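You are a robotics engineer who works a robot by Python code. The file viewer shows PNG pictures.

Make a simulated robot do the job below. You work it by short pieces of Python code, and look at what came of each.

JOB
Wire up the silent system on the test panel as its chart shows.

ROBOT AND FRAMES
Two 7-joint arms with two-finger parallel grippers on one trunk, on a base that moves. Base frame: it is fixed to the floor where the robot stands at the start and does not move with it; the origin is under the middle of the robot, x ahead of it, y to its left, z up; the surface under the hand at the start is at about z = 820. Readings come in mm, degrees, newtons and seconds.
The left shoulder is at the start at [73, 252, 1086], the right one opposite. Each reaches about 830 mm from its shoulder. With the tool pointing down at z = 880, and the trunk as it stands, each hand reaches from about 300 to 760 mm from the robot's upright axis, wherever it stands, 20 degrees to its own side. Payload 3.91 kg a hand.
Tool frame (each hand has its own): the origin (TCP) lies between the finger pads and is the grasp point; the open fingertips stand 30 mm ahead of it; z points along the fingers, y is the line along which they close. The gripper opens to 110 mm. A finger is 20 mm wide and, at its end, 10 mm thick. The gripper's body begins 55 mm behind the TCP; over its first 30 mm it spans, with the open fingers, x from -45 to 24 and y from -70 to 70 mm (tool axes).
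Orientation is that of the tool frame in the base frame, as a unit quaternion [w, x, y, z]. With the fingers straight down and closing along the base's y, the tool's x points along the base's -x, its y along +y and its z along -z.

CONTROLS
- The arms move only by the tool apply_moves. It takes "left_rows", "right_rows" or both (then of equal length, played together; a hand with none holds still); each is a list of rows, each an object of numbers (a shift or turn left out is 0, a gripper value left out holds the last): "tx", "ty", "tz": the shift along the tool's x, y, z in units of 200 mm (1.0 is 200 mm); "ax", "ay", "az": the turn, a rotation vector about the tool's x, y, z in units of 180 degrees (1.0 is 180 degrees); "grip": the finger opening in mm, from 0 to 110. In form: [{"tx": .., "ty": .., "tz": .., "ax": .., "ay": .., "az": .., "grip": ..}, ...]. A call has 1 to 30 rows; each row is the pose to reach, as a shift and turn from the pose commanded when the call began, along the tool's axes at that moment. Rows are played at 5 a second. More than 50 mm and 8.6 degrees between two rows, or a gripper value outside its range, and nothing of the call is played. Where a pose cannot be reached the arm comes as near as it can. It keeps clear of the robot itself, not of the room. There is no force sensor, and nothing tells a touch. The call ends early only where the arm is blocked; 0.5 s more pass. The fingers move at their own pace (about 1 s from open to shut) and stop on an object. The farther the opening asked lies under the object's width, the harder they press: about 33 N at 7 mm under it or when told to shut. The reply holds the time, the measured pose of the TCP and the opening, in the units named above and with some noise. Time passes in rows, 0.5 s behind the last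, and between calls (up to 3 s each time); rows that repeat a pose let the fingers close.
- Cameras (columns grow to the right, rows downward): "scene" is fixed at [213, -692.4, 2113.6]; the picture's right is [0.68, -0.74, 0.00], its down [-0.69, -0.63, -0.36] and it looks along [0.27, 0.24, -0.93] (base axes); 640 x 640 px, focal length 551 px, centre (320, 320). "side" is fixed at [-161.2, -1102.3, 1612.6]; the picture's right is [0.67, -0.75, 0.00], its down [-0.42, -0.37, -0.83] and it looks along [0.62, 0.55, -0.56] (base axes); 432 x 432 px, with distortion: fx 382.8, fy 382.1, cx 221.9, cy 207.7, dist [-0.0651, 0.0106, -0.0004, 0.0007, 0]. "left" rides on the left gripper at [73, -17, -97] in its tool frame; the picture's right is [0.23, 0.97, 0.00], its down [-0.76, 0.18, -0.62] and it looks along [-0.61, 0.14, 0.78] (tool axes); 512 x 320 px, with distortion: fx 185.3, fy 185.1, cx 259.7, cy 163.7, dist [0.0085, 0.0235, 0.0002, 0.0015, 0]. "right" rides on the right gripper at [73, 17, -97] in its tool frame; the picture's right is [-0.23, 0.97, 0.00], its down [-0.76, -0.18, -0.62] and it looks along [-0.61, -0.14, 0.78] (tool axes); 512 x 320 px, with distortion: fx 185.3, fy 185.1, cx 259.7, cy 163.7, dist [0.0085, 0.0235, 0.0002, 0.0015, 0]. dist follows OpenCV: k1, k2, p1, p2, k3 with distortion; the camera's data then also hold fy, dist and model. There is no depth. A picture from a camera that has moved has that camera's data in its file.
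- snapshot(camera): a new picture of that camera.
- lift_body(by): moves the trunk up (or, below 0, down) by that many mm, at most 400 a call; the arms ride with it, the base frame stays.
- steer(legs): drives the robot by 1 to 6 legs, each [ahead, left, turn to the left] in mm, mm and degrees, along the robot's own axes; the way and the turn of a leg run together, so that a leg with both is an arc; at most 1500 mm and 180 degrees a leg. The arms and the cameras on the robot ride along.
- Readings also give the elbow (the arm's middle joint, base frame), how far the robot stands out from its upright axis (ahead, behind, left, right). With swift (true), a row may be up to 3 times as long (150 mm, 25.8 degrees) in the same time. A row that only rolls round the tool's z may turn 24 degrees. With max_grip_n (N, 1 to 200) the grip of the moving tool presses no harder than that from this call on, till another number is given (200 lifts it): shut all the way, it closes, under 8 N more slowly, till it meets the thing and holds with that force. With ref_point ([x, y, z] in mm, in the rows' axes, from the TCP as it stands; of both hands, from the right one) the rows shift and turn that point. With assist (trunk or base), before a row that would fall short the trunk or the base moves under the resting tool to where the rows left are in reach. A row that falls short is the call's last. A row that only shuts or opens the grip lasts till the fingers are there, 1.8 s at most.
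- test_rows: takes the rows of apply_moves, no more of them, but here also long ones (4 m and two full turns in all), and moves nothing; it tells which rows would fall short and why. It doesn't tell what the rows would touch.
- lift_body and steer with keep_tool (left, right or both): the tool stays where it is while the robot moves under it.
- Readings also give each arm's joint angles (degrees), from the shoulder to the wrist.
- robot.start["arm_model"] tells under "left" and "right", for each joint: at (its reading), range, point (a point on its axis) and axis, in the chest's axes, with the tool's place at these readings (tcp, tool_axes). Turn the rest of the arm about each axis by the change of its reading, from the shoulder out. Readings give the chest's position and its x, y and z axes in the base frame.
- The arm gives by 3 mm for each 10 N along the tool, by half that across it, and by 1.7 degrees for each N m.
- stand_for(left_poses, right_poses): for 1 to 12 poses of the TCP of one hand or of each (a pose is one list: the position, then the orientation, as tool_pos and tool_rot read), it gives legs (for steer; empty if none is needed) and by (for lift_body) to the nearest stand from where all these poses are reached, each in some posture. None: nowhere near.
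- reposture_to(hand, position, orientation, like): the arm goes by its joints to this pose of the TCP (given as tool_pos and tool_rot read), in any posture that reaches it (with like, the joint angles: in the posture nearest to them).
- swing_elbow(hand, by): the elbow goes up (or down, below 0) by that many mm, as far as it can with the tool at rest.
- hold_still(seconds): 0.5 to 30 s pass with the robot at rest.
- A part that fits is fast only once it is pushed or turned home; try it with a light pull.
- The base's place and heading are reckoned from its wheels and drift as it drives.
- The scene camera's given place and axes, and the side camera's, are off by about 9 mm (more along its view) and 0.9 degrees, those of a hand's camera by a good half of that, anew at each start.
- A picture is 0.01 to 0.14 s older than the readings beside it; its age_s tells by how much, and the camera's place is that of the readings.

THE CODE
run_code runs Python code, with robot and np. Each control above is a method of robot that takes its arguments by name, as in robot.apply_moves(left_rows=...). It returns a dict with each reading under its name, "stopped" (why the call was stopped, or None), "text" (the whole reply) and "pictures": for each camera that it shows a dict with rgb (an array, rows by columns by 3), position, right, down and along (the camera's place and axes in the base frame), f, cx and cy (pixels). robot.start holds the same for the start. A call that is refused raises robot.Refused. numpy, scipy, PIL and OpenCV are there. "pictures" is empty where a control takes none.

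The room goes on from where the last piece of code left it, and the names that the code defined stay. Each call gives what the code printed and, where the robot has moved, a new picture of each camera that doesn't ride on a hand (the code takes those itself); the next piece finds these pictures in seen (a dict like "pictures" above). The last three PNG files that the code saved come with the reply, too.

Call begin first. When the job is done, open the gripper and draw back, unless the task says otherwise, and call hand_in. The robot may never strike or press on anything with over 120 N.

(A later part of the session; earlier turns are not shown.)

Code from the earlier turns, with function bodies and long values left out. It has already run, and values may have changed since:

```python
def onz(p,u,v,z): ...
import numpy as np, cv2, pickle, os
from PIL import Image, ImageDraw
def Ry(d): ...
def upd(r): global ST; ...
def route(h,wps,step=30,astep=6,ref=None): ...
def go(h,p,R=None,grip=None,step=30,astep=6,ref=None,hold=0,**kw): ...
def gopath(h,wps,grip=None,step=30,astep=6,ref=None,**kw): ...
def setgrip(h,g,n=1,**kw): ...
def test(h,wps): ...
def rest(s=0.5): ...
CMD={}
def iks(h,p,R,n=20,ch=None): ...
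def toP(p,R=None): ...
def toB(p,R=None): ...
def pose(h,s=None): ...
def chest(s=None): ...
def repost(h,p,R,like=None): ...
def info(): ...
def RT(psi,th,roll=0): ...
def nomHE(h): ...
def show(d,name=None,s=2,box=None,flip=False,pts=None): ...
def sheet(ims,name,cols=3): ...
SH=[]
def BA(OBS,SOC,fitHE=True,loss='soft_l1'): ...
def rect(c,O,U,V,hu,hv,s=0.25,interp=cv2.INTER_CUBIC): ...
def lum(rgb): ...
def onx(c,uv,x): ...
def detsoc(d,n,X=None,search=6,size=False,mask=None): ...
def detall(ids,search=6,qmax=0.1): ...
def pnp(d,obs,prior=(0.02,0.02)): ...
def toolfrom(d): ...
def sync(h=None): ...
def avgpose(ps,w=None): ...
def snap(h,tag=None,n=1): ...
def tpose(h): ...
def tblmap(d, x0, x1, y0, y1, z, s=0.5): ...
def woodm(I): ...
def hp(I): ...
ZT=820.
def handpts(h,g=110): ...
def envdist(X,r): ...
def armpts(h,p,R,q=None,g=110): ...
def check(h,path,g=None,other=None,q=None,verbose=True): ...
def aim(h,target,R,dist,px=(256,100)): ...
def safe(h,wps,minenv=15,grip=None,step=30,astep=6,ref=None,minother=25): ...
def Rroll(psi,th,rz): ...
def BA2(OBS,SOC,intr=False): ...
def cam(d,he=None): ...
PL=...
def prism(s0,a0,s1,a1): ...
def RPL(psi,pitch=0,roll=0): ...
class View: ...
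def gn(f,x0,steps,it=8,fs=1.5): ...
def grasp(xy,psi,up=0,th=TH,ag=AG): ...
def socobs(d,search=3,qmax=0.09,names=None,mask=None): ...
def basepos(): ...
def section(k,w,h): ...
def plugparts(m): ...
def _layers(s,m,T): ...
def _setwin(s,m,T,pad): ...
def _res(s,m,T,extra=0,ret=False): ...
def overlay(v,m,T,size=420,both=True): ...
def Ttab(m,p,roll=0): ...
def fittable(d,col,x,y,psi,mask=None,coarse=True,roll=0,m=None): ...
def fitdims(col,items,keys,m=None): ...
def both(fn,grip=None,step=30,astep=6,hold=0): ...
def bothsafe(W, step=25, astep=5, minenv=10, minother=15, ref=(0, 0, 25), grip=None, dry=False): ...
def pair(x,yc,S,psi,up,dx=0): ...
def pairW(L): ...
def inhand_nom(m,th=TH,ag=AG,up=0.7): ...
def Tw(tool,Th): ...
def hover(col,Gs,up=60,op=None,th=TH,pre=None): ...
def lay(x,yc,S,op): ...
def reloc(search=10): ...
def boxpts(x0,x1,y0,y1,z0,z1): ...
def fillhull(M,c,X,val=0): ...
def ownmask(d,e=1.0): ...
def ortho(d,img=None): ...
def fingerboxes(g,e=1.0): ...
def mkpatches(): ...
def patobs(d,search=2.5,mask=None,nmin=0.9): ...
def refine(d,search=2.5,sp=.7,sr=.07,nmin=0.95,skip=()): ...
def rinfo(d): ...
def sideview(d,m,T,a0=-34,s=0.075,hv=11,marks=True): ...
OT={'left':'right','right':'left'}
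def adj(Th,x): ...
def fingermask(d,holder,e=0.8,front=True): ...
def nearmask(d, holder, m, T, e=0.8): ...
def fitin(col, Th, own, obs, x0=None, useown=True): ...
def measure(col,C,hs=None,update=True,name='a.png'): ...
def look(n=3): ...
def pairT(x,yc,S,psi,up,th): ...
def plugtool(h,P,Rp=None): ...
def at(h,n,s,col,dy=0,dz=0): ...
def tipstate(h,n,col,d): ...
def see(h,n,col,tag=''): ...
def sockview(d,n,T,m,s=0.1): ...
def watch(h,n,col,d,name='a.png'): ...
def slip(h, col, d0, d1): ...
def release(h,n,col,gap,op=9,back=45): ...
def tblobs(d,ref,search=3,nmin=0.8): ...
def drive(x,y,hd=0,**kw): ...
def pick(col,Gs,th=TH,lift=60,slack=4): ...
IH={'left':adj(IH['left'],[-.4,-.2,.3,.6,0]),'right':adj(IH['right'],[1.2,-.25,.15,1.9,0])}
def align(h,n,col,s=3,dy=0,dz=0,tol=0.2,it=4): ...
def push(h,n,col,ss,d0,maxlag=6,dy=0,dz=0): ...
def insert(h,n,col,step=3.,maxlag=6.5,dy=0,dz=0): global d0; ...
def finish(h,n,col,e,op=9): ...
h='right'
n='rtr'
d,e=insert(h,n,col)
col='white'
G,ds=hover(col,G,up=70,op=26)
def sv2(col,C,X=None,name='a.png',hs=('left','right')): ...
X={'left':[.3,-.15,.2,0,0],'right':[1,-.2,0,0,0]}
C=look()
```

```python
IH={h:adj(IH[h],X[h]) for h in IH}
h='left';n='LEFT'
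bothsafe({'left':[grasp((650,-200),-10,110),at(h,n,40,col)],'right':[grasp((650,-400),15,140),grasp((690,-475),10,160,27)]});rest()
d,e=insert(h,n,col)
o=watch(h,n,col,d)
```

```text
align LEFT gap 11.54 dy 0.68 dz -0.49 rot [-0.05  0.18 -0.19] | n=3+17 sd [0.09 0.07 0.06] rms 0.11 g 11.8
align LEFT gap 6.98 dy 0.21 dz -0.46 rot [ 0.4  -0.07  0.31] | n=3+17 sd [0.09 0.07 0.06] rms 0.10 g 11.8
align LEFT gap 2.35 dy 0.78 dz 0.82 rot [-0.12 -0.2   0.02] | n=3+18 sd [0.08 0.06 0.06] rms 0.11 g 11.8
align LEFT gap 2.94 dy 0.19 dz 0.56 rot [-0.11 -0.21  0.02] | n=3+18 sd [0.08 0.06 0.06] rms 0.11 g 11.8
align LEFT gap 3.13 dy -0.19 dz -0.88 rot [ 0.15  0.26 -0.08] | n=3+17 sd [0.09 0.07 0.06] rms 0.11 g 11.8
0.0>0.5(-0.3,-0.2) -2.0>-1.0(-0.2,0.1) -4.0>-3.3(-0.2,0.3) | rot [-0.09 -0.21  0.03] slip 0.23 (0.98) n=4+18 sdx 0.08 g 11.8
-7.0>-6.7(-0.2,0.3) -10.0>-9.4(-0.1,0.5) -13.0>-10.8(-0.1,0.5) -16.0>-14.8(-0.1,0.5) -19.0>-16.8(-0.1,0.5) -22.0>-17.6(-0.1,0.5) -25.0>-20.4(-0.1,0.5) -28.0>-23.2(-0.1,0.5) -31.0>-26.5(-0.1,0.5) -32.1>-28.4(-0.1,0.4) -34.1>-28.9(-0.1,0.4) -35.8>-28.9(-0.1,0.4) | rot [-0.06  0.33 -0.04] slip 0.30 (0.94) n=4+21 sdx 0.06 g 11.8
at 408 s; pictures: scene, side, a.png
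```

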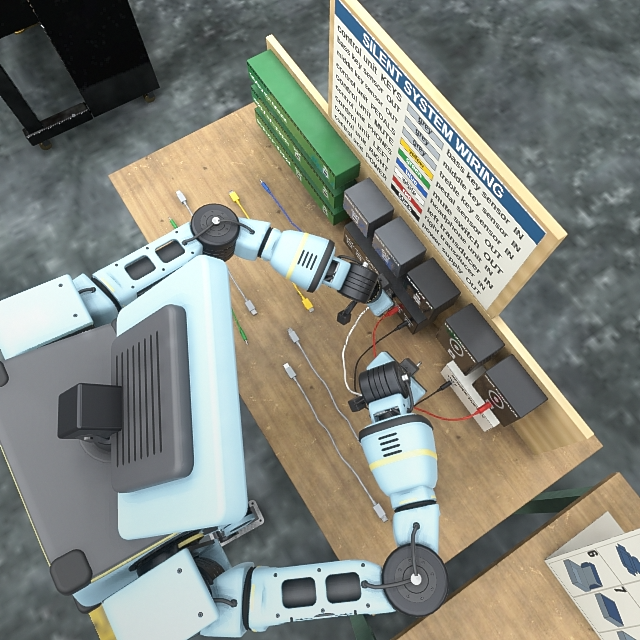

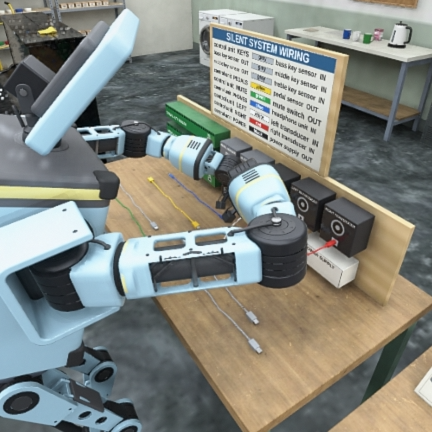

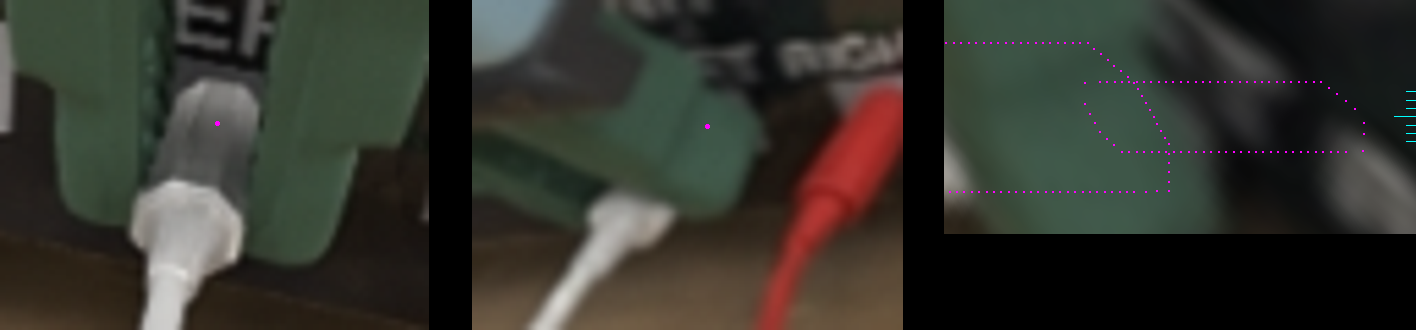

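```python
finish(h,n,col,e)
h='right';n='ltr';IH[h]=adj(IH[h],[0,0,.25,0,0])
bothsafe({'left':[grasp((690,-225),-15,150,25)],'right':[at(h,n,40,col)]});rest()
d,e=insert(h,n,col)
o=watch(h,n,col,d)
sheet([show(q,s=1.5,flip=True) for q in (o,d)],'b.png',2)
```

```text
-28.9>-28.9(-0.1,0.5) -27.1>-28.8(-0.1,0.6) | rot [-0.07 -0.54  0.03] slip 0.30 (0.93) n=4+20 sdx 0.06 g 11.8
align ltr gap 11.10 dy -0.03 dz 0.74 rot [-0.09 -0.09  0.02] | n=1+10 sd [0.08 0.13 0.07] rms 0.04 g 11.9
align ltr gap 6.84 dy -0.04 dz -0.38 rot [-0.07 -0.09  0.03] | n=1+9 sd [0.08 0.13 0.07] rms 0.03 g 11.9
align ltr gap 3.35 dy 0.21 dz 0.55 rot [-0.07 -0.07  0.02] | n=1+10 sd [0.08 0.13 0.07] rms 0.05 g 11.9
align ltr gap 3.25 dy 0.16 dz 0.63 rot [-0.08 -0.08  0.02] | n=1+10 sd [0.08 0.12 0.07] rms 0.05 g 11.9
align ltr gap 2.96 dy -0.06 dz -0.27 rot [0.16 0.33 0.01] | n=0+10 sd [0.13 0.16 0.1 ] rms 0.06 g 11.9
0.0>-0.1(0.2,-0.0) -2.0>-1.7(0.3,-0.0) -4.0>-3.8(0.2,0.2) | rot [-0.05 -0.16  0.05] slip 0.08 (0.95) n=0+10 sdx 0.13 g 11.9
-7.0>-6.7(0.1,0.3) -10.0>-9.1(0.1,0.3) -13.0>-12.1(0.1,0.3) -16.0>-15.2(0.1,0.4) -19.0>-16.8(0.1,0.3) -22.0>-18.4(0.2,0.3) -25.0>-21.9(0.2,0.3) -28.0>-24.4(0.3,0.4) -31.0>-28.0(0.0,0.1) -32.1>-28.7(0.1,0.2) -34.1>-29.1(0.0,-0.2) -35.8>-28.9(0.1,0.1) | rot [-0.09  0.6  -0.08] slip 0.53 (0.86) n=0+5 sdx 0.31 g 11.9
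at 438 s; pictures: scene, side, a.png, b.png
```

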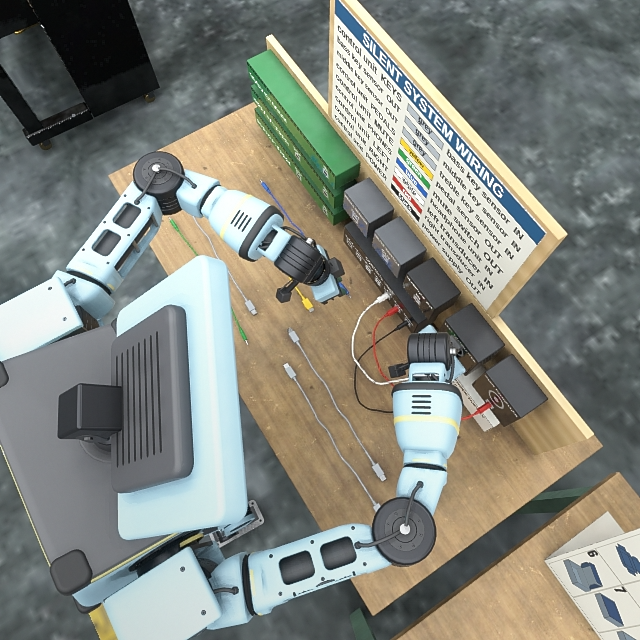

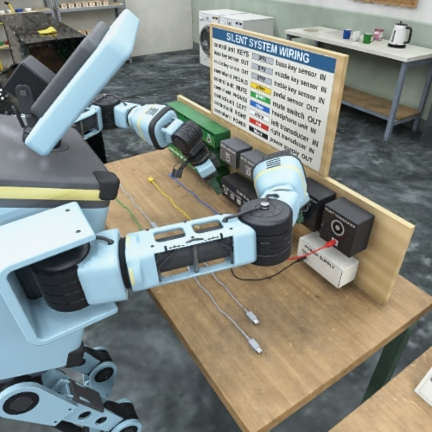

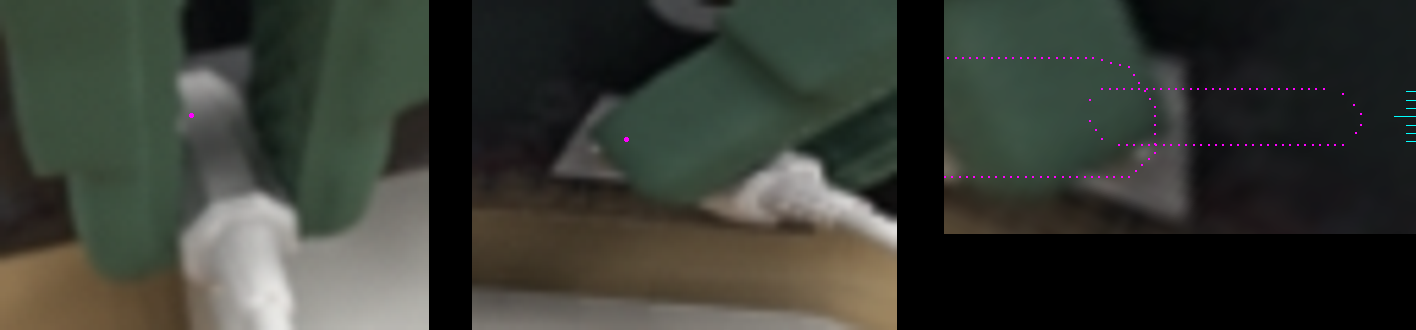

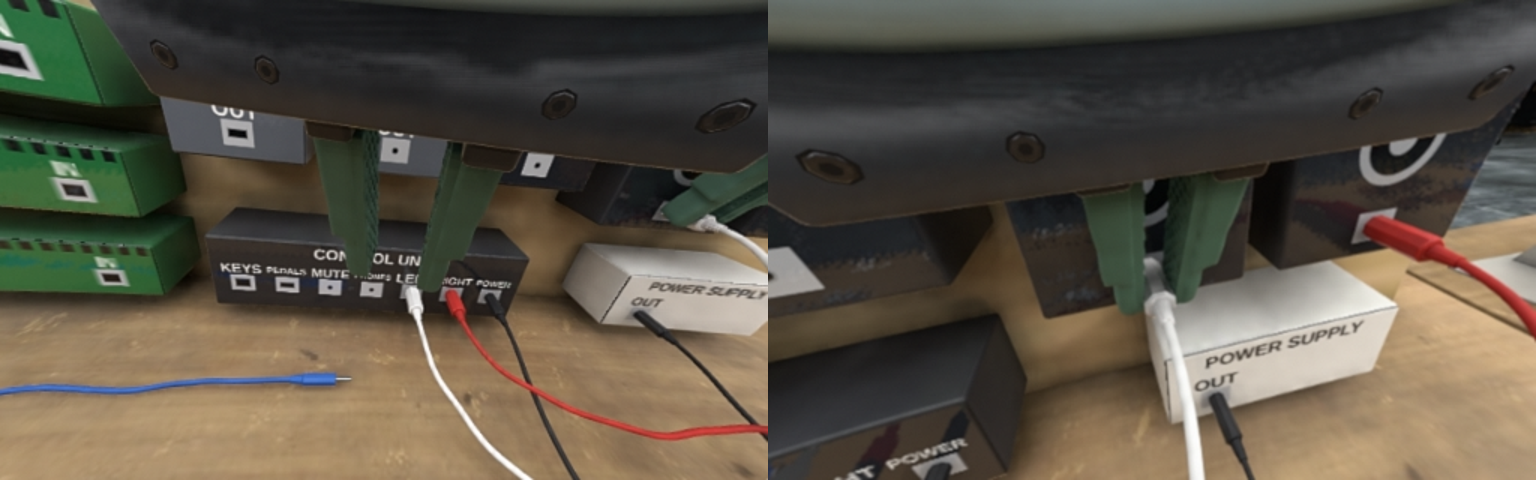

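```python
finish(h,n,col,e)
bothsafe({'left':[grasp((620,-180),20,230,25)],'right':[grasp((660,-500),-20,240,25)]})
drive(130,3);reloc()
col='blue'
def graspr(xy,psi,up,lean):
    p,R=grasp(xy,psi,up);c=np.array([xy[0],xy[1],ZT+up+4.5]);Q=Ry(-lean);return c+Q@(p-c),Q@R
G={'left':(718.4,188.7,90),'right':(733,-182.8,-87)}
W={'left':[grasp((700,189),90,150),graspr(G['left'][:2],90,60,5)],'right':[graspr((700,-183),-87,150,10),graspr(G['right'][:2],-87,60,10)]}
bothsafe(W,grip=22,dry=True)
bothsafe(W,grip=22);rest()
ims=[];ds={}
for h in G:
    d=snap(h);ds[h]=d;print(refine(d));d['tool']=d['tool0'];p,T,v,rms=fittable(d,col,*G[h]);G[h]=p;ims+=overlay(v,PL[col],T,380);print(h,p,rms)
sheet(ims,'a.png',4);sheet([show(q,s=1.5,flip=True) for q in ds.values()],'b.png',2)
c=cam(dict(h='right',tool=(np.zeros(3),np.eye(3))));print([onz(c,511-u,319-v,-55) for u,v in [(22,149),(465,84)]])
for h,l in [('left',0),('right',10)]: print(envdist(*armpts(h,*graspr(G[h][:2],G[h][2],3,l),None,22))[12:])
```

```text
-28.9>-28.8(0.0,0.3) -27.1>-29.0(-0.0,0.1) | rot [ 0.03 -0.29  0.02] slip 0.99 (0.82) n=0+5 sdx 0.32 g 11.9
base [124.35   2.47] -0.5724688838951284
reloc [5, 8] [ 0.93 -1.59  0.26] rms 0.13 views [ 0.05 -0.36  0.25 -0.05  0.36  0.47]
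reloc [5, 7] [-0.02  0.24 -0.02] rms 0.03 views [ 0.06 -0.4   0.24 -0.06  0.4   0.5 ]
env 13 other 28 margin 9 ikerr 0.3 every row is in reach {'left': array([104.,  17., -99.,  70.,  69., -95., 146.]), 'right': array([ 106.,   15., -104.,   70.,   68.,  -89.,  147.])}
[ 0.08 -0.35 -0.28  0.    0.   -0.  ]
left [720.41 189.08  92.26] 5.5810912872625495
[ 1.29  0.11 -0.18  0.01 -0.   -0.01]
right [ 732.67 -184.04  -88.9 ] 6.788158902743437
[array([ 21.67,  56.05, -55.  ]), array([ 21.8, -53.9, -55. ])]
[  9.9    9.4  103.28 130.47   7.43   6.93  74.12 101.31  37.93  28.1   29.06  15.98]
[ 89.35 116.08  14.94  19.9   60.42  87.15  11.06  16.02  47.41  40.59  44.88  43.63]
at 456 s; pictures: scene, side, a.png, b.png
```

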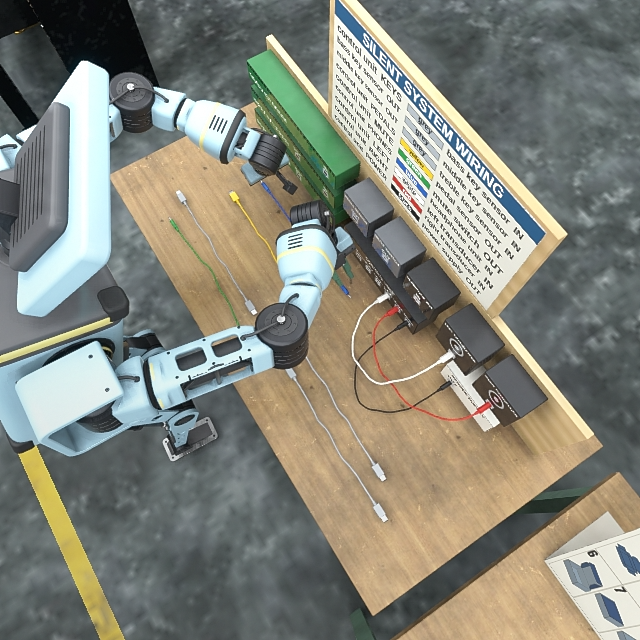

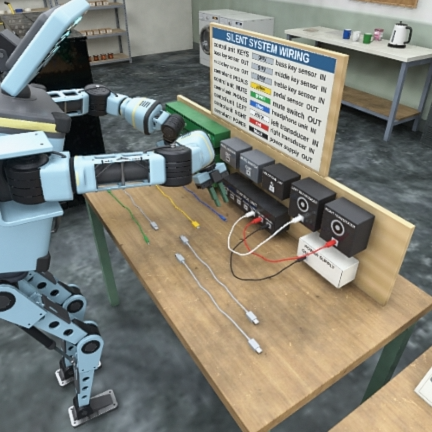

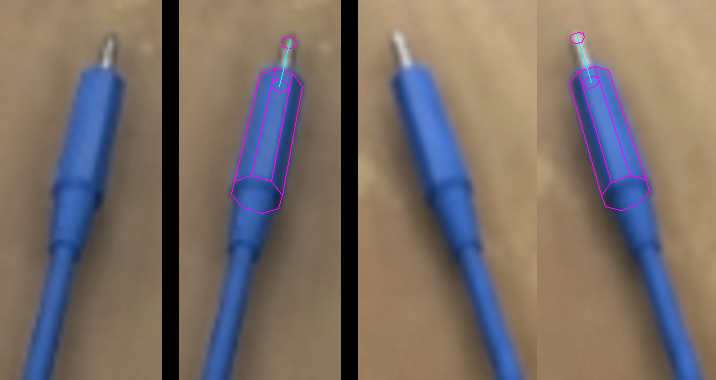

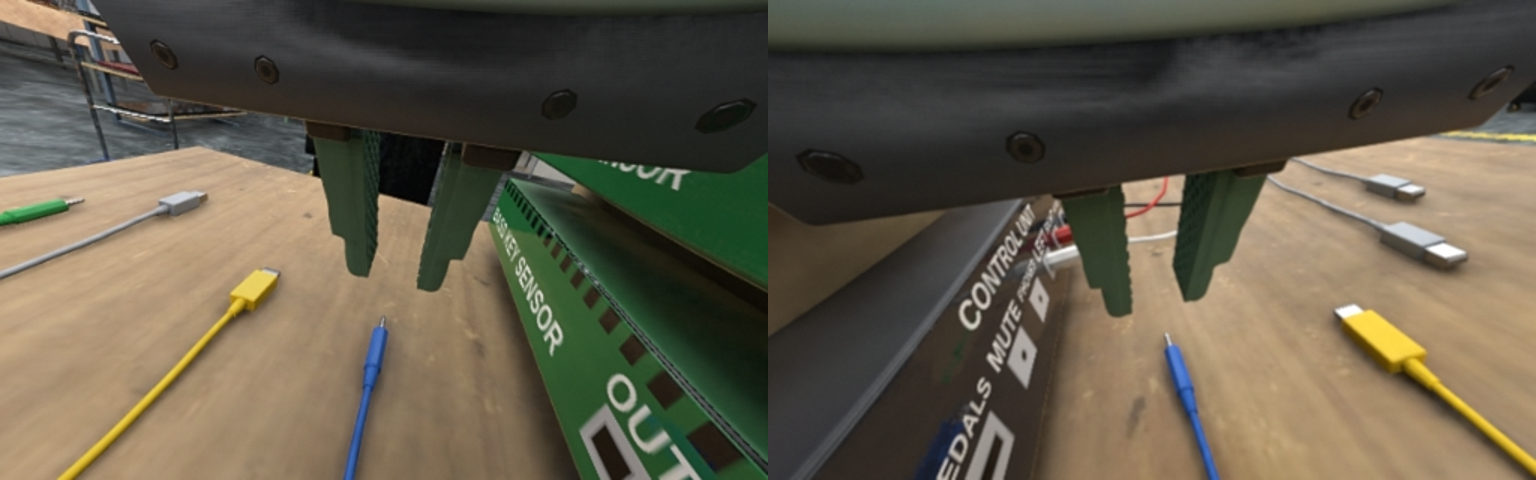

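```python
def Wb(up,dx=0,lean=True): return {'left':[graspr(G['left'][:2]+[dx*.75,0],G['left'][2],up+.9,3*lean)],'right':[graspr(G['right'][:2]+[dx,2*(dx!=0)],G['right'][2],up+2.2,7*lean)]}
bothsafe(Wb(15),minenv=4,grip=18,step=15);bothsafe(Wb(0.6),minenv=-1.5,step=5)
both(lambda h:CMD[h],grip=0,hold=4);print(ST['left_grip_width'],ST['right_grip_width'])
bothsafe(Wb(12),minenv=-2,step=5);bothsafe(Wb(12,-44),minenv=5,step=12)
G={'left':np.array([688,188.5,90.]),'right':np.array([688,-182,-90.])}
bothsafe({h:[grasp(G[h][:2],G[h][2],12)] for h in G},minenv=5)
bothsafe({'left':[grasp(G['left'][:2],90,1.7)],'right':[grasp(G['right'][:2],-90,3)]},minenv=-1,step=5)
both(lambda h:CMD[h],grip=24,hold=3)
both(lambda h:(CMD[h][0]+[0,0,30],CMD[h][1]),step=15)
G,ds=hover(col,G,up=55,op=24)
```

```text
8.0 8.1
left 286 [688.12 188.55  90.29] moved [0.12 0.05 0.29] rms 7.1
right 287 [ 688.1  -183.34  -91.7 ] moved [ 0.1  -1.34 -1.7 ] rms 6.6
at 468 s; pictures: scene, side, a.png
```

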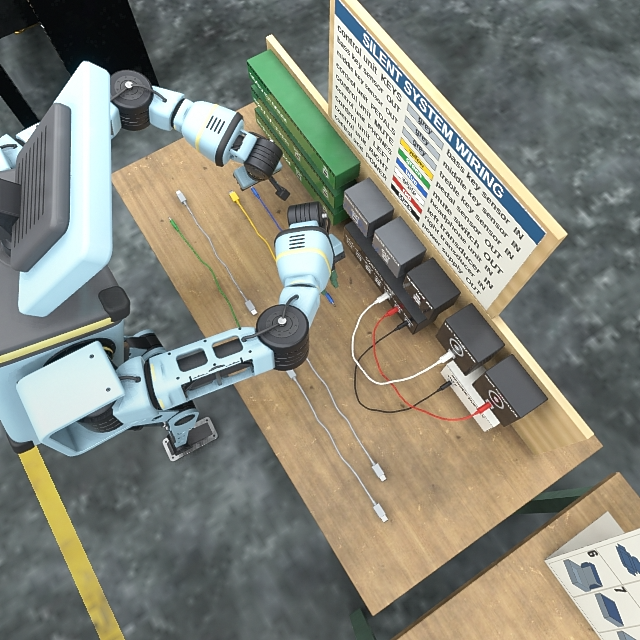

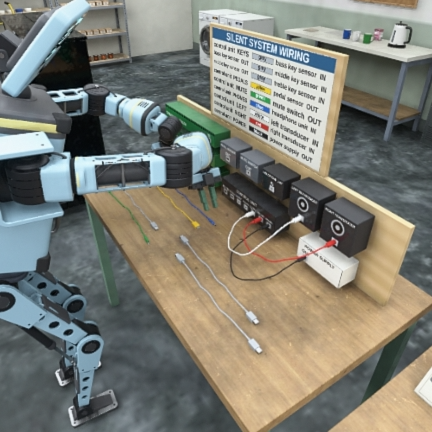

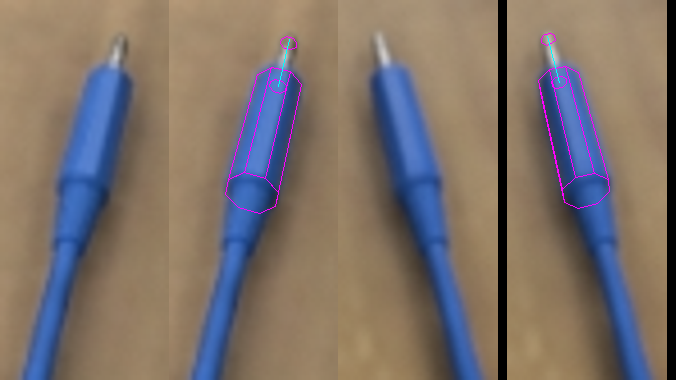

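```python
pick(col,G,lift=60)
bothsafe(pairW([(660,3,352,65,100),(630,3,305,30,120),(620,3,220,0,120)]))
bothsafe(pairT(660,3,170,-28,80,30));rest(0.5)
C=look();X={'left':[0,-.15,-.1,0,0],'right':[0.5,-.2,0,0,0]};sv2(col,C,X)
```

```text
grip {'left': 8.2, 'right': 8.1} slip on lift [array([6.99, 0.56]), array([5.5 , 0.54])]
left#296 n=6+19 corr [0.73 0.49 0.8 ] sd [0.07 0.09 0.16] rms 0.07
right#297 n=4+24 corr [0.16 0.49 0.04] sd [0.1  0.11 0.15] rms 0.08
at 481 s; pictures: scene, side, b.png, a.png
```

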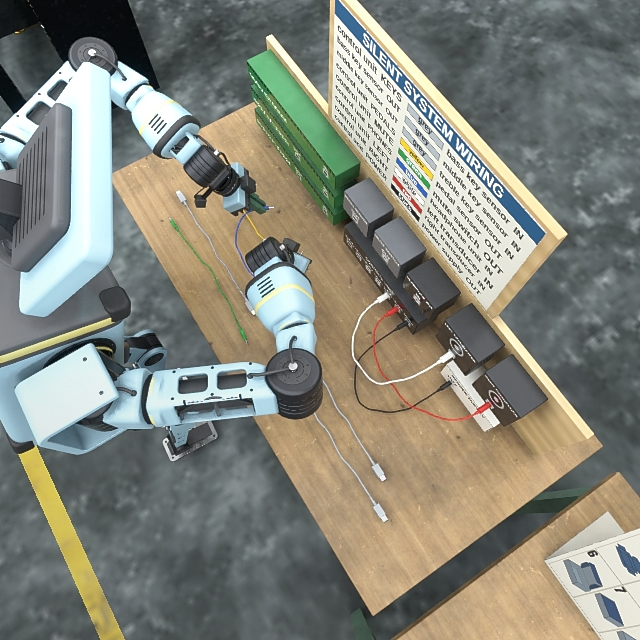

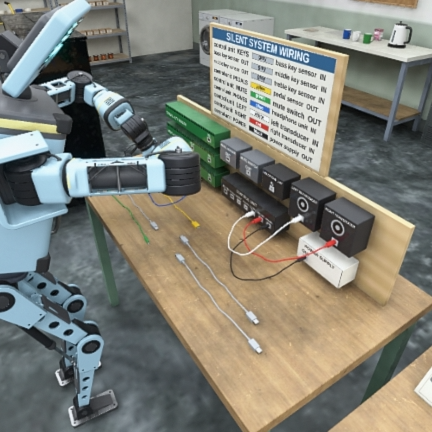

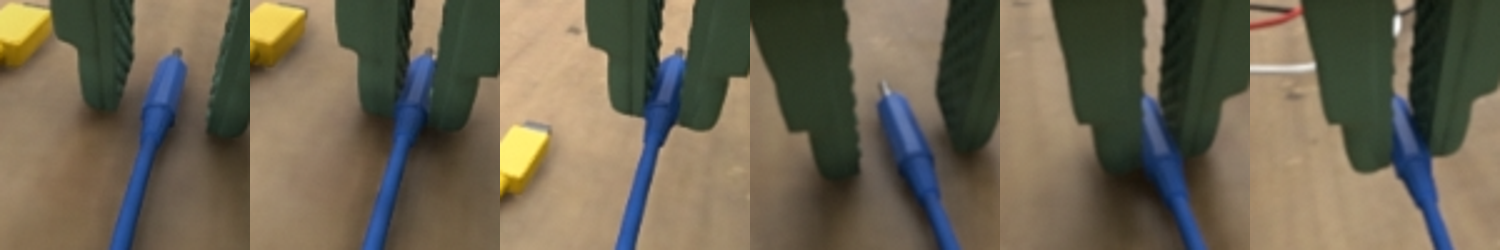

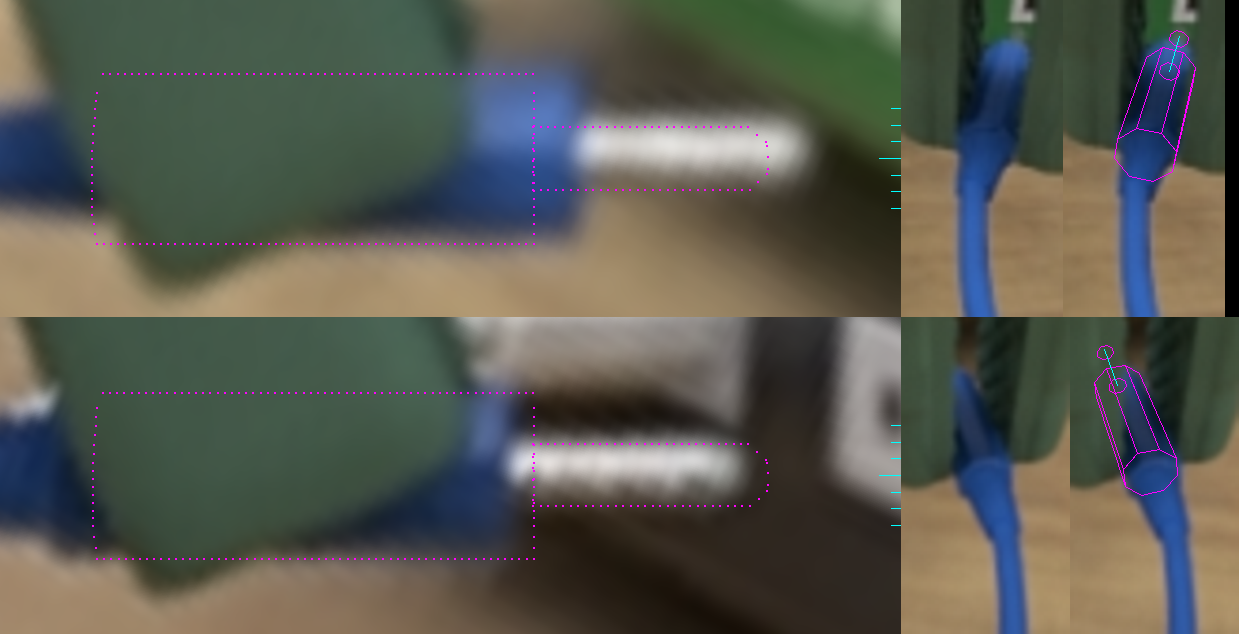

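```python
X={'left':[2.7,-.15,0,0,0],'right':[-1,-.2,.2,0,0]};IH={h:adj(IH[h],X[h]) for h in IH}
bothsafe(pairW([(630,3,210,-5,210)]))
drive(130,-290);reloc()
h='left';n='PHONES'
bothsafe({'left':[grasp((690,-215),-5,130),at(h,n,35,col)],'right':[grasp((670,-415),8,200),grasp((705,-420),8,180,27)]});rest()
d,e=insert(h,n,col,step=2.5)
o=watch(h,n,col,d)
```

```text
base [ 130.31 -294.57] -0.8287467756764642
reloc [12, 9] [2.92 0.1  0.05] rms 0.16 views [-0.03  0.08 -0.03  0.03 -0.08 -0.26]
reloc [12, 9] [-0.01  0.04 -0.  ] rms 0.15 views [-0.04  0.08 -0.03  0.04 -0.08 -0.25]
align PHONES gap 12.21 dy 0.55 dz -0.04 rot [ 0.14 -0.21 -0.23] | n=4+16 sd [0.05 0.04 0.04] rms 0.06 g 8.2
align PHONES gap 7.60 dy -0.13 dz -0.32 rot [-0.28  0.12  0.27] | n=4+16 sd [0.05 0.04 0.04] rms 0.09 g 8.2
align PHONES gap 3.05 dy 0.35 dz 0.46 rot [-0.19  0.12  0.14] | n=3+15 sd [0.05 0.05 0.04] rms 0.07 g 8.2
0.0>0.1(-0.3,0.2) -2.0>-2.4(0.0,0.1) -4.0>-3.0(0.0,0.1) | rot [ 0.14  0.11 -0.02] slip -0.14 (0.97) n=3+15 sdx 0.06 g 8.2
-6.5>-4.6(0.0,0.1) -9.0>-7.2(-0.0,0.1) -11.5>-8.8(-0.0,0.1) -14.0>-9.3(-0.0,0.1) -16.5>-13.0(-0.0,0.1) -17.5>-13.8(-0.1,0.0) -19.5>-13.8(-0.1,0.0) -21.2>-13.9(-0.1,-0.1) | rot [0.39 0.97 0.03] slip -0.08 (0.95) n=3+15 sdx 0.05 g 8.2
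at 504 s; pictures: scene, side, a.png
```

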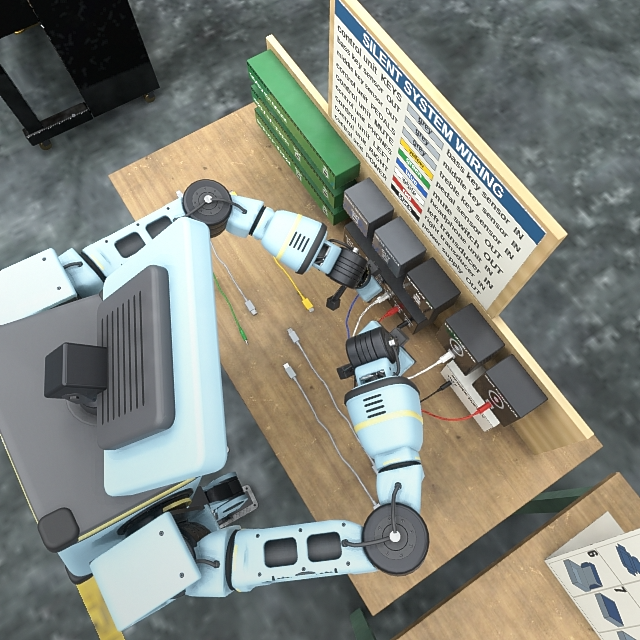

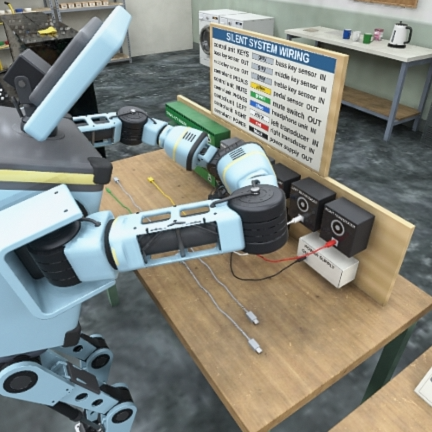

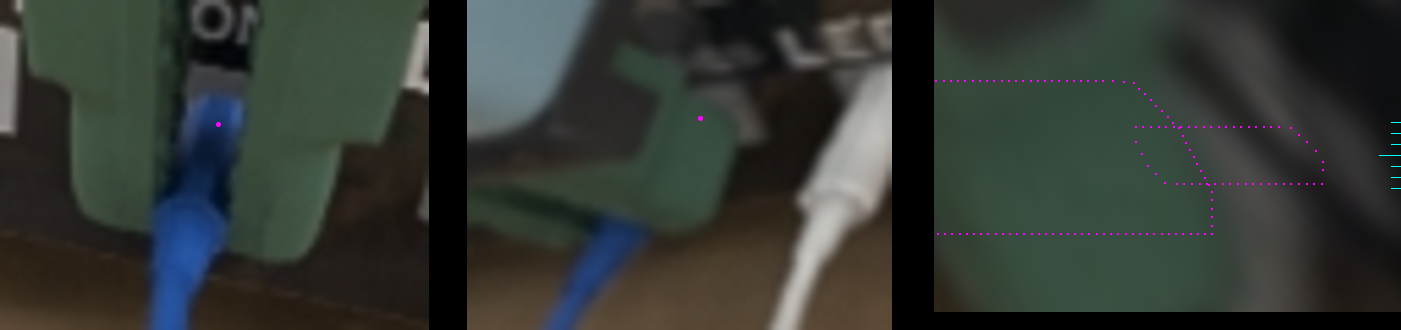

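```python
finish(h,n,col,e)
h='right';n='phone'
bothsafe({'left':[grasp((735,-190),-5,130,25),grasp((690,-120),-20,160,27)]})
bothsafe({'right':[at(h,n,35,col)]});rest()
d,e=insert(h,n,col,step=2.5)
o=watch(h,n,col,d)
sheet([show(q,s=1.5,flip=True) for q in (o,d)],'b.png',2)
```

```text
-13.9>-13.9(-0.1,0.1) -12.1>-13.8(-0.1,0.1) | rot [ 0.14 -0.19  0.01] slip 0.03 (0.95) n=3+15 sdx 0.05 g 8.2
align phone gap 11.05 dy 1.01 dz 1.04 rot [ 0.16 -0.07  0.06] | n=1+21 sd [0.06 0.09 0.05] rms 0.07 g 8.1
align phone gap 7.02 dy 0.04 dz 0.80 rot [ 0.14 -0.06  0.02] | n=1+19 sd [0.06 0.09 0.05] rms 0.08 g 8.1
align phone gap 3.21 dy 0.16 dz -0.50 rot [ 0.16 -0.06  0.05] | n=1+19 sd [0.06 0.09 0.05] rms 0.09 g 8.1
align phone gap 3.25 dy 0.09 dz 0.67 rot [ 0.12 -0.05 -0.01] | n=1+17 sd [0.06 0.1  0.05] rms 0.09 g 8.1
align phone gap 3.19 dy -0.11 dz 0.52 rot [-0.29  0.19  0.01] | n=1+17 sd [0.06 0.1  0.05] rms 0.09 g 8.1
0.0>0.9(-0.2,-0.6) -2.0>-1.4(0.1,-0.4) -4.0>-2.5(0.2,0.1) | rot [-0.35  0.15 -0.05] slip 0.26 (0.99) n=1+14 sdx 0.06 g 8.1
-6.5>-4.6(0.2,0.1) -9.0>-7.5(0.2,0.1) -11.5>-8.4(0.2,0.1) -14.0>-9.6(0.2,0.1) -16.5>-12.0(0.3,0.1) -17.5>-13.6(0.2,0.1) -19.5>-14.0(0.2,0.1) -21.2>-14.0(0.3,0.0) | rot [-0.29  0.67  0.01] slip 0.10 (0.98) n=1+7 sdx 0.05 g 8.1
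at 531 s; pictures: scene, side, a.png, b.png
```

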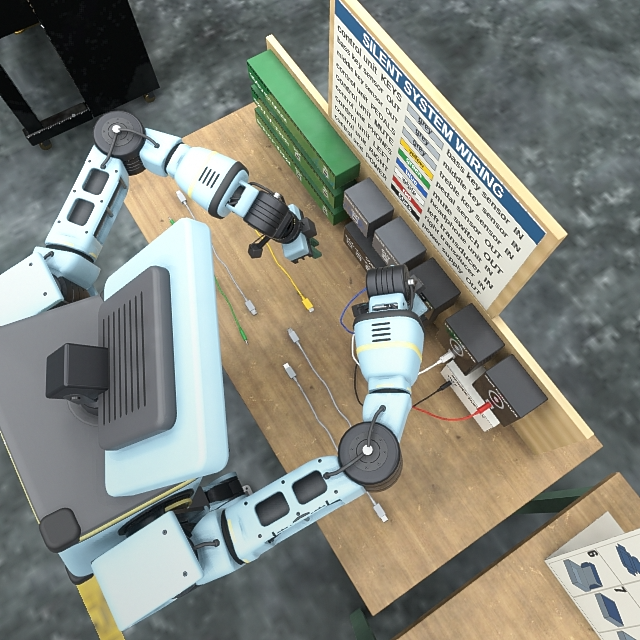

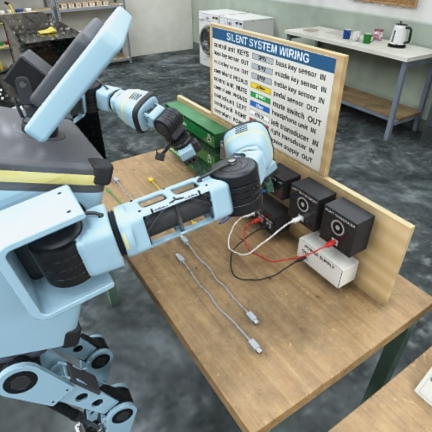

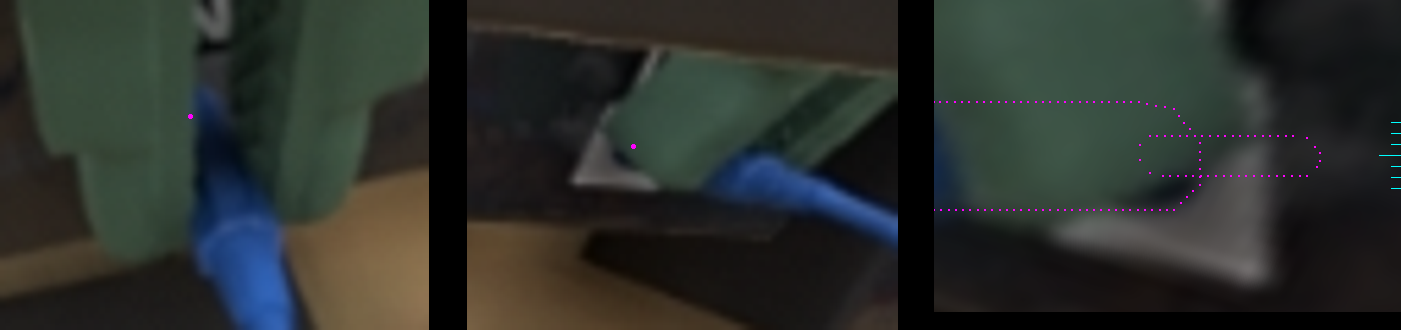

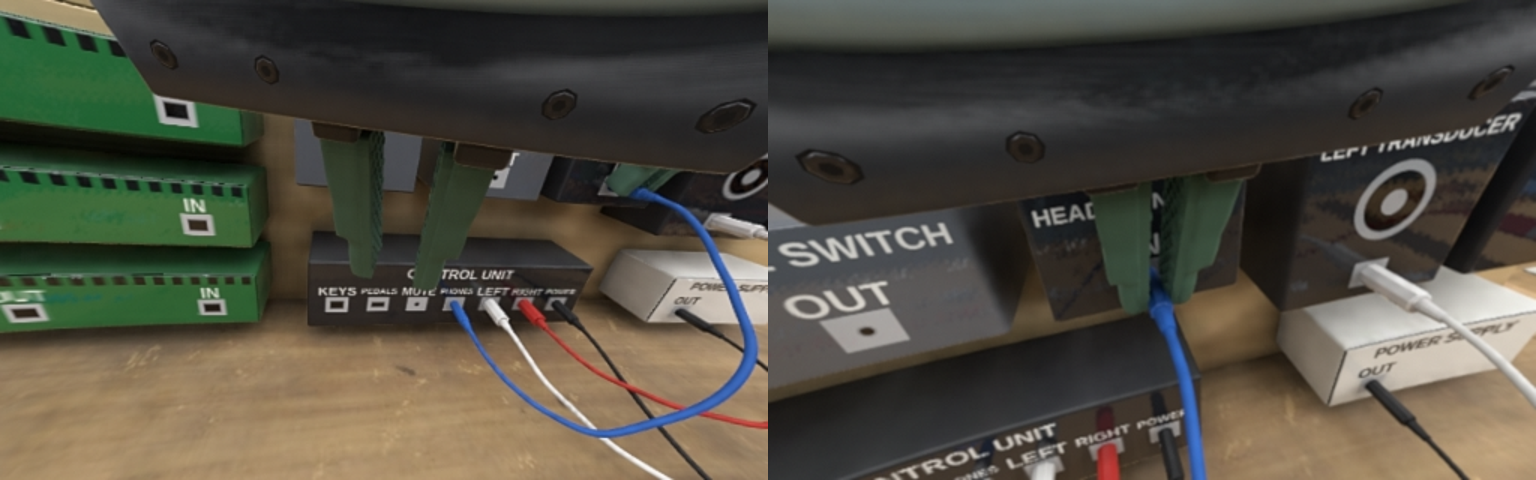

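```python
finish(h,n,col,e)
bothsafe({'left':[grasp((620,-110),20,240,25)],'right':[grasp((690,-450),-20,260,25)]})
bothsafe({'left':[grasp((600,-110),20,240,25)],'right':[grasp((600,-450),-20,260,25)]})
drive(70,30);reloc()
col='yellow';G={'left':(632.5,206,89.7),'right':(631.7,-167,-90)}
G,ds=hover(col,G,up=60,op=34)
m,ims=fitdims(col,[(ds['left'],G['left']),(ds['right'],G['right']),(SH[16],(632.5,206,89.7)),(SH[18],(632.5,206,89.7))],['L','w','h','tl','tw','th','rl','rr'])
sheet(ims,'a.png',4)
```

```text
-14.0>-14.0(0.2,0.1) -12.2>-13.9(0.3,0.1) | rot [-0.09 -0.3   0.09] slip 0.11 (0.98) n=1+8 sdx 0.05 g 8.1
base [70.39 31.03] -1.080060137714515
reloc [5, 7] [ 1.51  0.71 -0.11] rms 0.03 views [ 0.05 -0.15  0.21 -0.05  0.15  0.01]
reloc [5, 7] [ 0.    0.02 -0.  ] rms 0.03 views [ 0.05 -0.15  0.21 -0.05  0.15  0.01]
left 338 [632.4  206.99  90.65] moved [-0.1   0.99  0.95] rms 13.6
right 339 [ 631.92 -167.5   -90.76] moved [ 0.22 -0.5  -0.76] rms 12.3
yellow box {'L': 27.58, 'w': 16.57, 'h': 8.76, 'tl': 8.09, 'tw': 12.09, 'th': 3.02, 'rl': 10.39, 'rr': 7.19} [np.float64(9.4), np.float64(7.8), np.float64(6.4), np.float64(7.8)] [[632.6, 206.8, 90.0], [631.8, -167.6, -90.2], [632.8, 206.5, 89.9], [632.3, 207.2, 90.2]]
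at 549 s; pictures: scene, side, a.png
```

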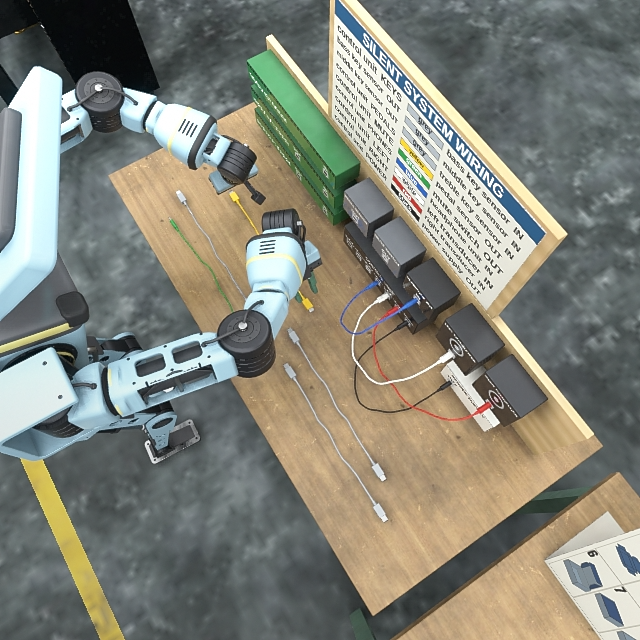

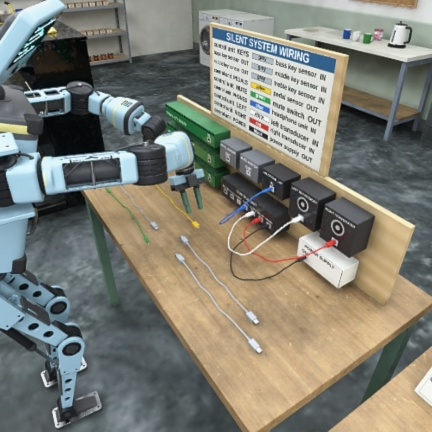

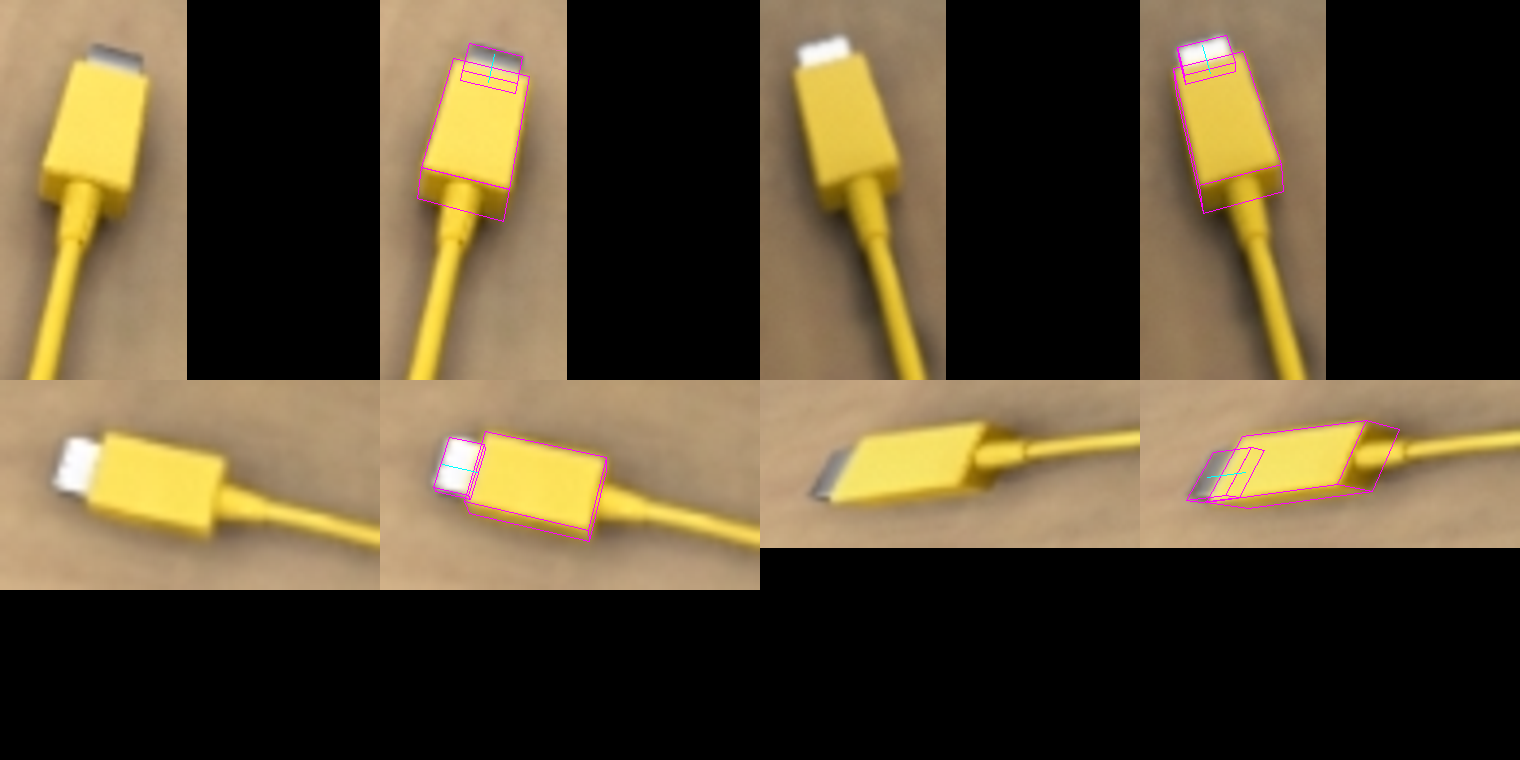

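```python
PL['yellow'].update(w=16.8,h=9,L=27.8,tw=12.2,th=4.2,tl=8.4,rl=10.4,rr=7.2)
pick(col,G,lift=30,slack=2)
bothsafe(pairW([(562,60,370,90,35)]))
lay(562,60,371,33)
drive(-20,40)
col='green';G={'left':(456,223,90),'right':(456,-143,-90)}
G,ds=hover(col,G,up=60,op=24)
sheet([show(q,s=1.5,flip=True) for q in ds.values()],'c.png',2)
```

```text
grip {'left': 15.8, 'right': 15.7} slip on lift [array([6.01, 0.59]), array([2.31, 0.61])]
base [-26.19  37.95] -0.9903754769481132
left 348 [454.82 220.79  91.86] moved [-1.18 -2.21  1.86] rms 6.5
right 349 [ 454.62 -150.04  -96.58] moved [-1.38 -7.04 -6.58] rms 4.9
at 565 s; pictures: scene, side, b.png, a.png, c.png
```

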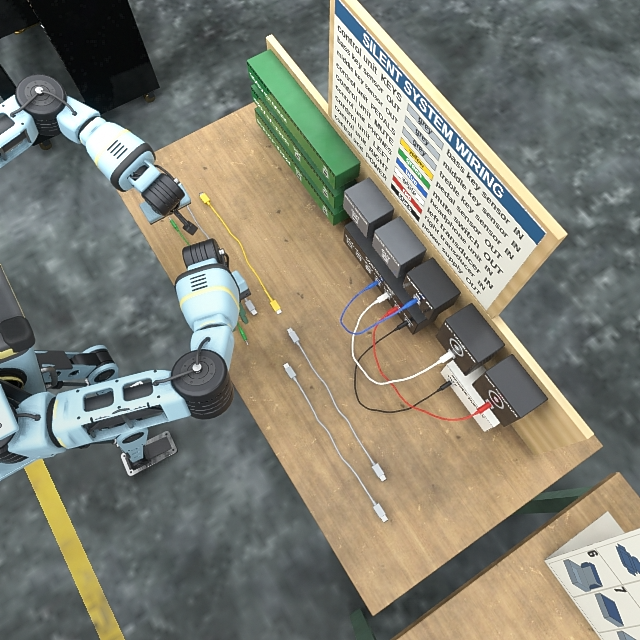

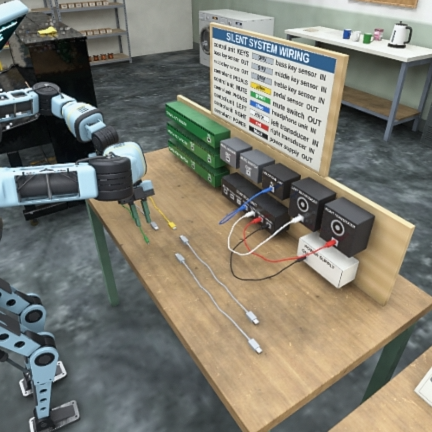

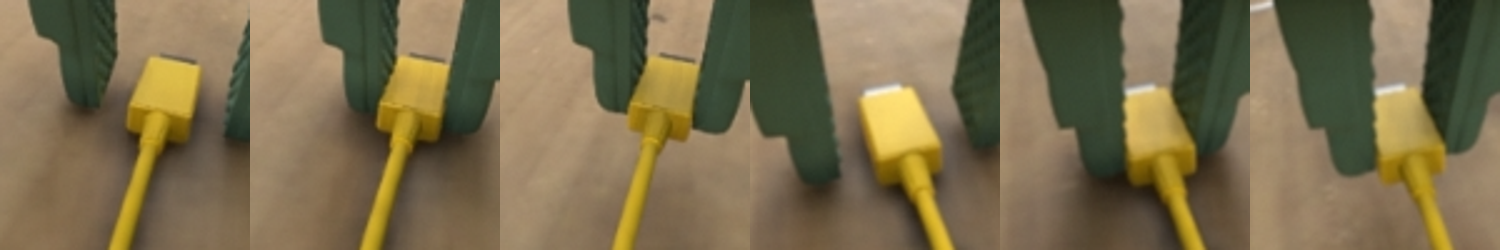

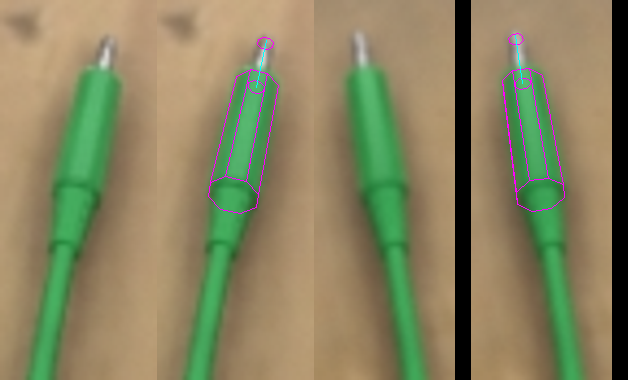

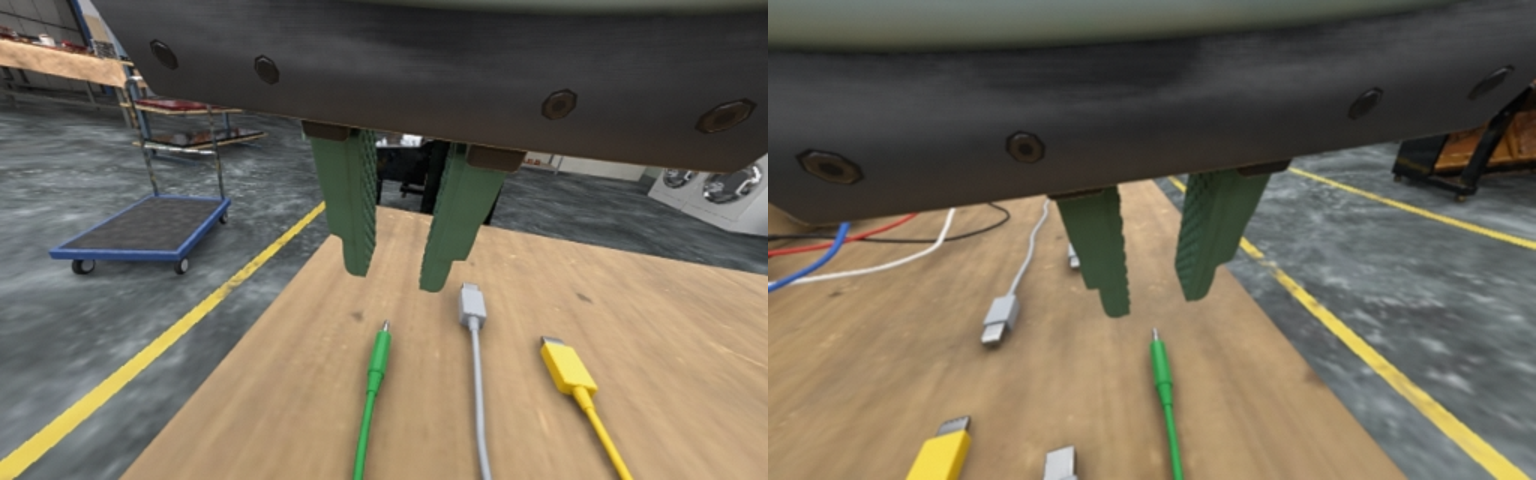

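```python
pick(col,G,lift=60)
bothsafe(pairW([(470,36,352,65,100),(480,36,305,30,130),(480,36,220,0,140)]))
drive(130,-60);reloc()
bothsafe(pairT(660,0,170,-28,80,30));rest(0.5)
C=look();X={'left':[0,-.15,-.1,0,0],'right':[0,-.2,0.1,0,0]};sv2(col,C,X)
```

```text
grip {'left': 7.9, 'right': 8.0} slip on lift [array([7.08, 0.44]), array([5.5 , 0.41])]
base [127.75 -58.11] -0.8903754769481136
reloc [5, 4] [ 0.16 -0.58  0.09] rms 0.04 views [-0.08 -0.14  0.28  0.08  0.14 -0.38]
reloc [5, 4] [-0.01 -0.03  0.  ] rms 0.04 views [-0.07 -0.15  0.28  0.07  0.15 -0.34]
left#360 n=6+19 corr [ 0.78 -0.33  0.49] sd [0.07 0.09 0.14] rms 0.05
right#361 n=3+19 corr [ 0.62 -1.22  0.1 ] sd [0.1  0.11 0.16] rms 0.05
at 581 s; pictures: scene, side, b.png, a.png
```

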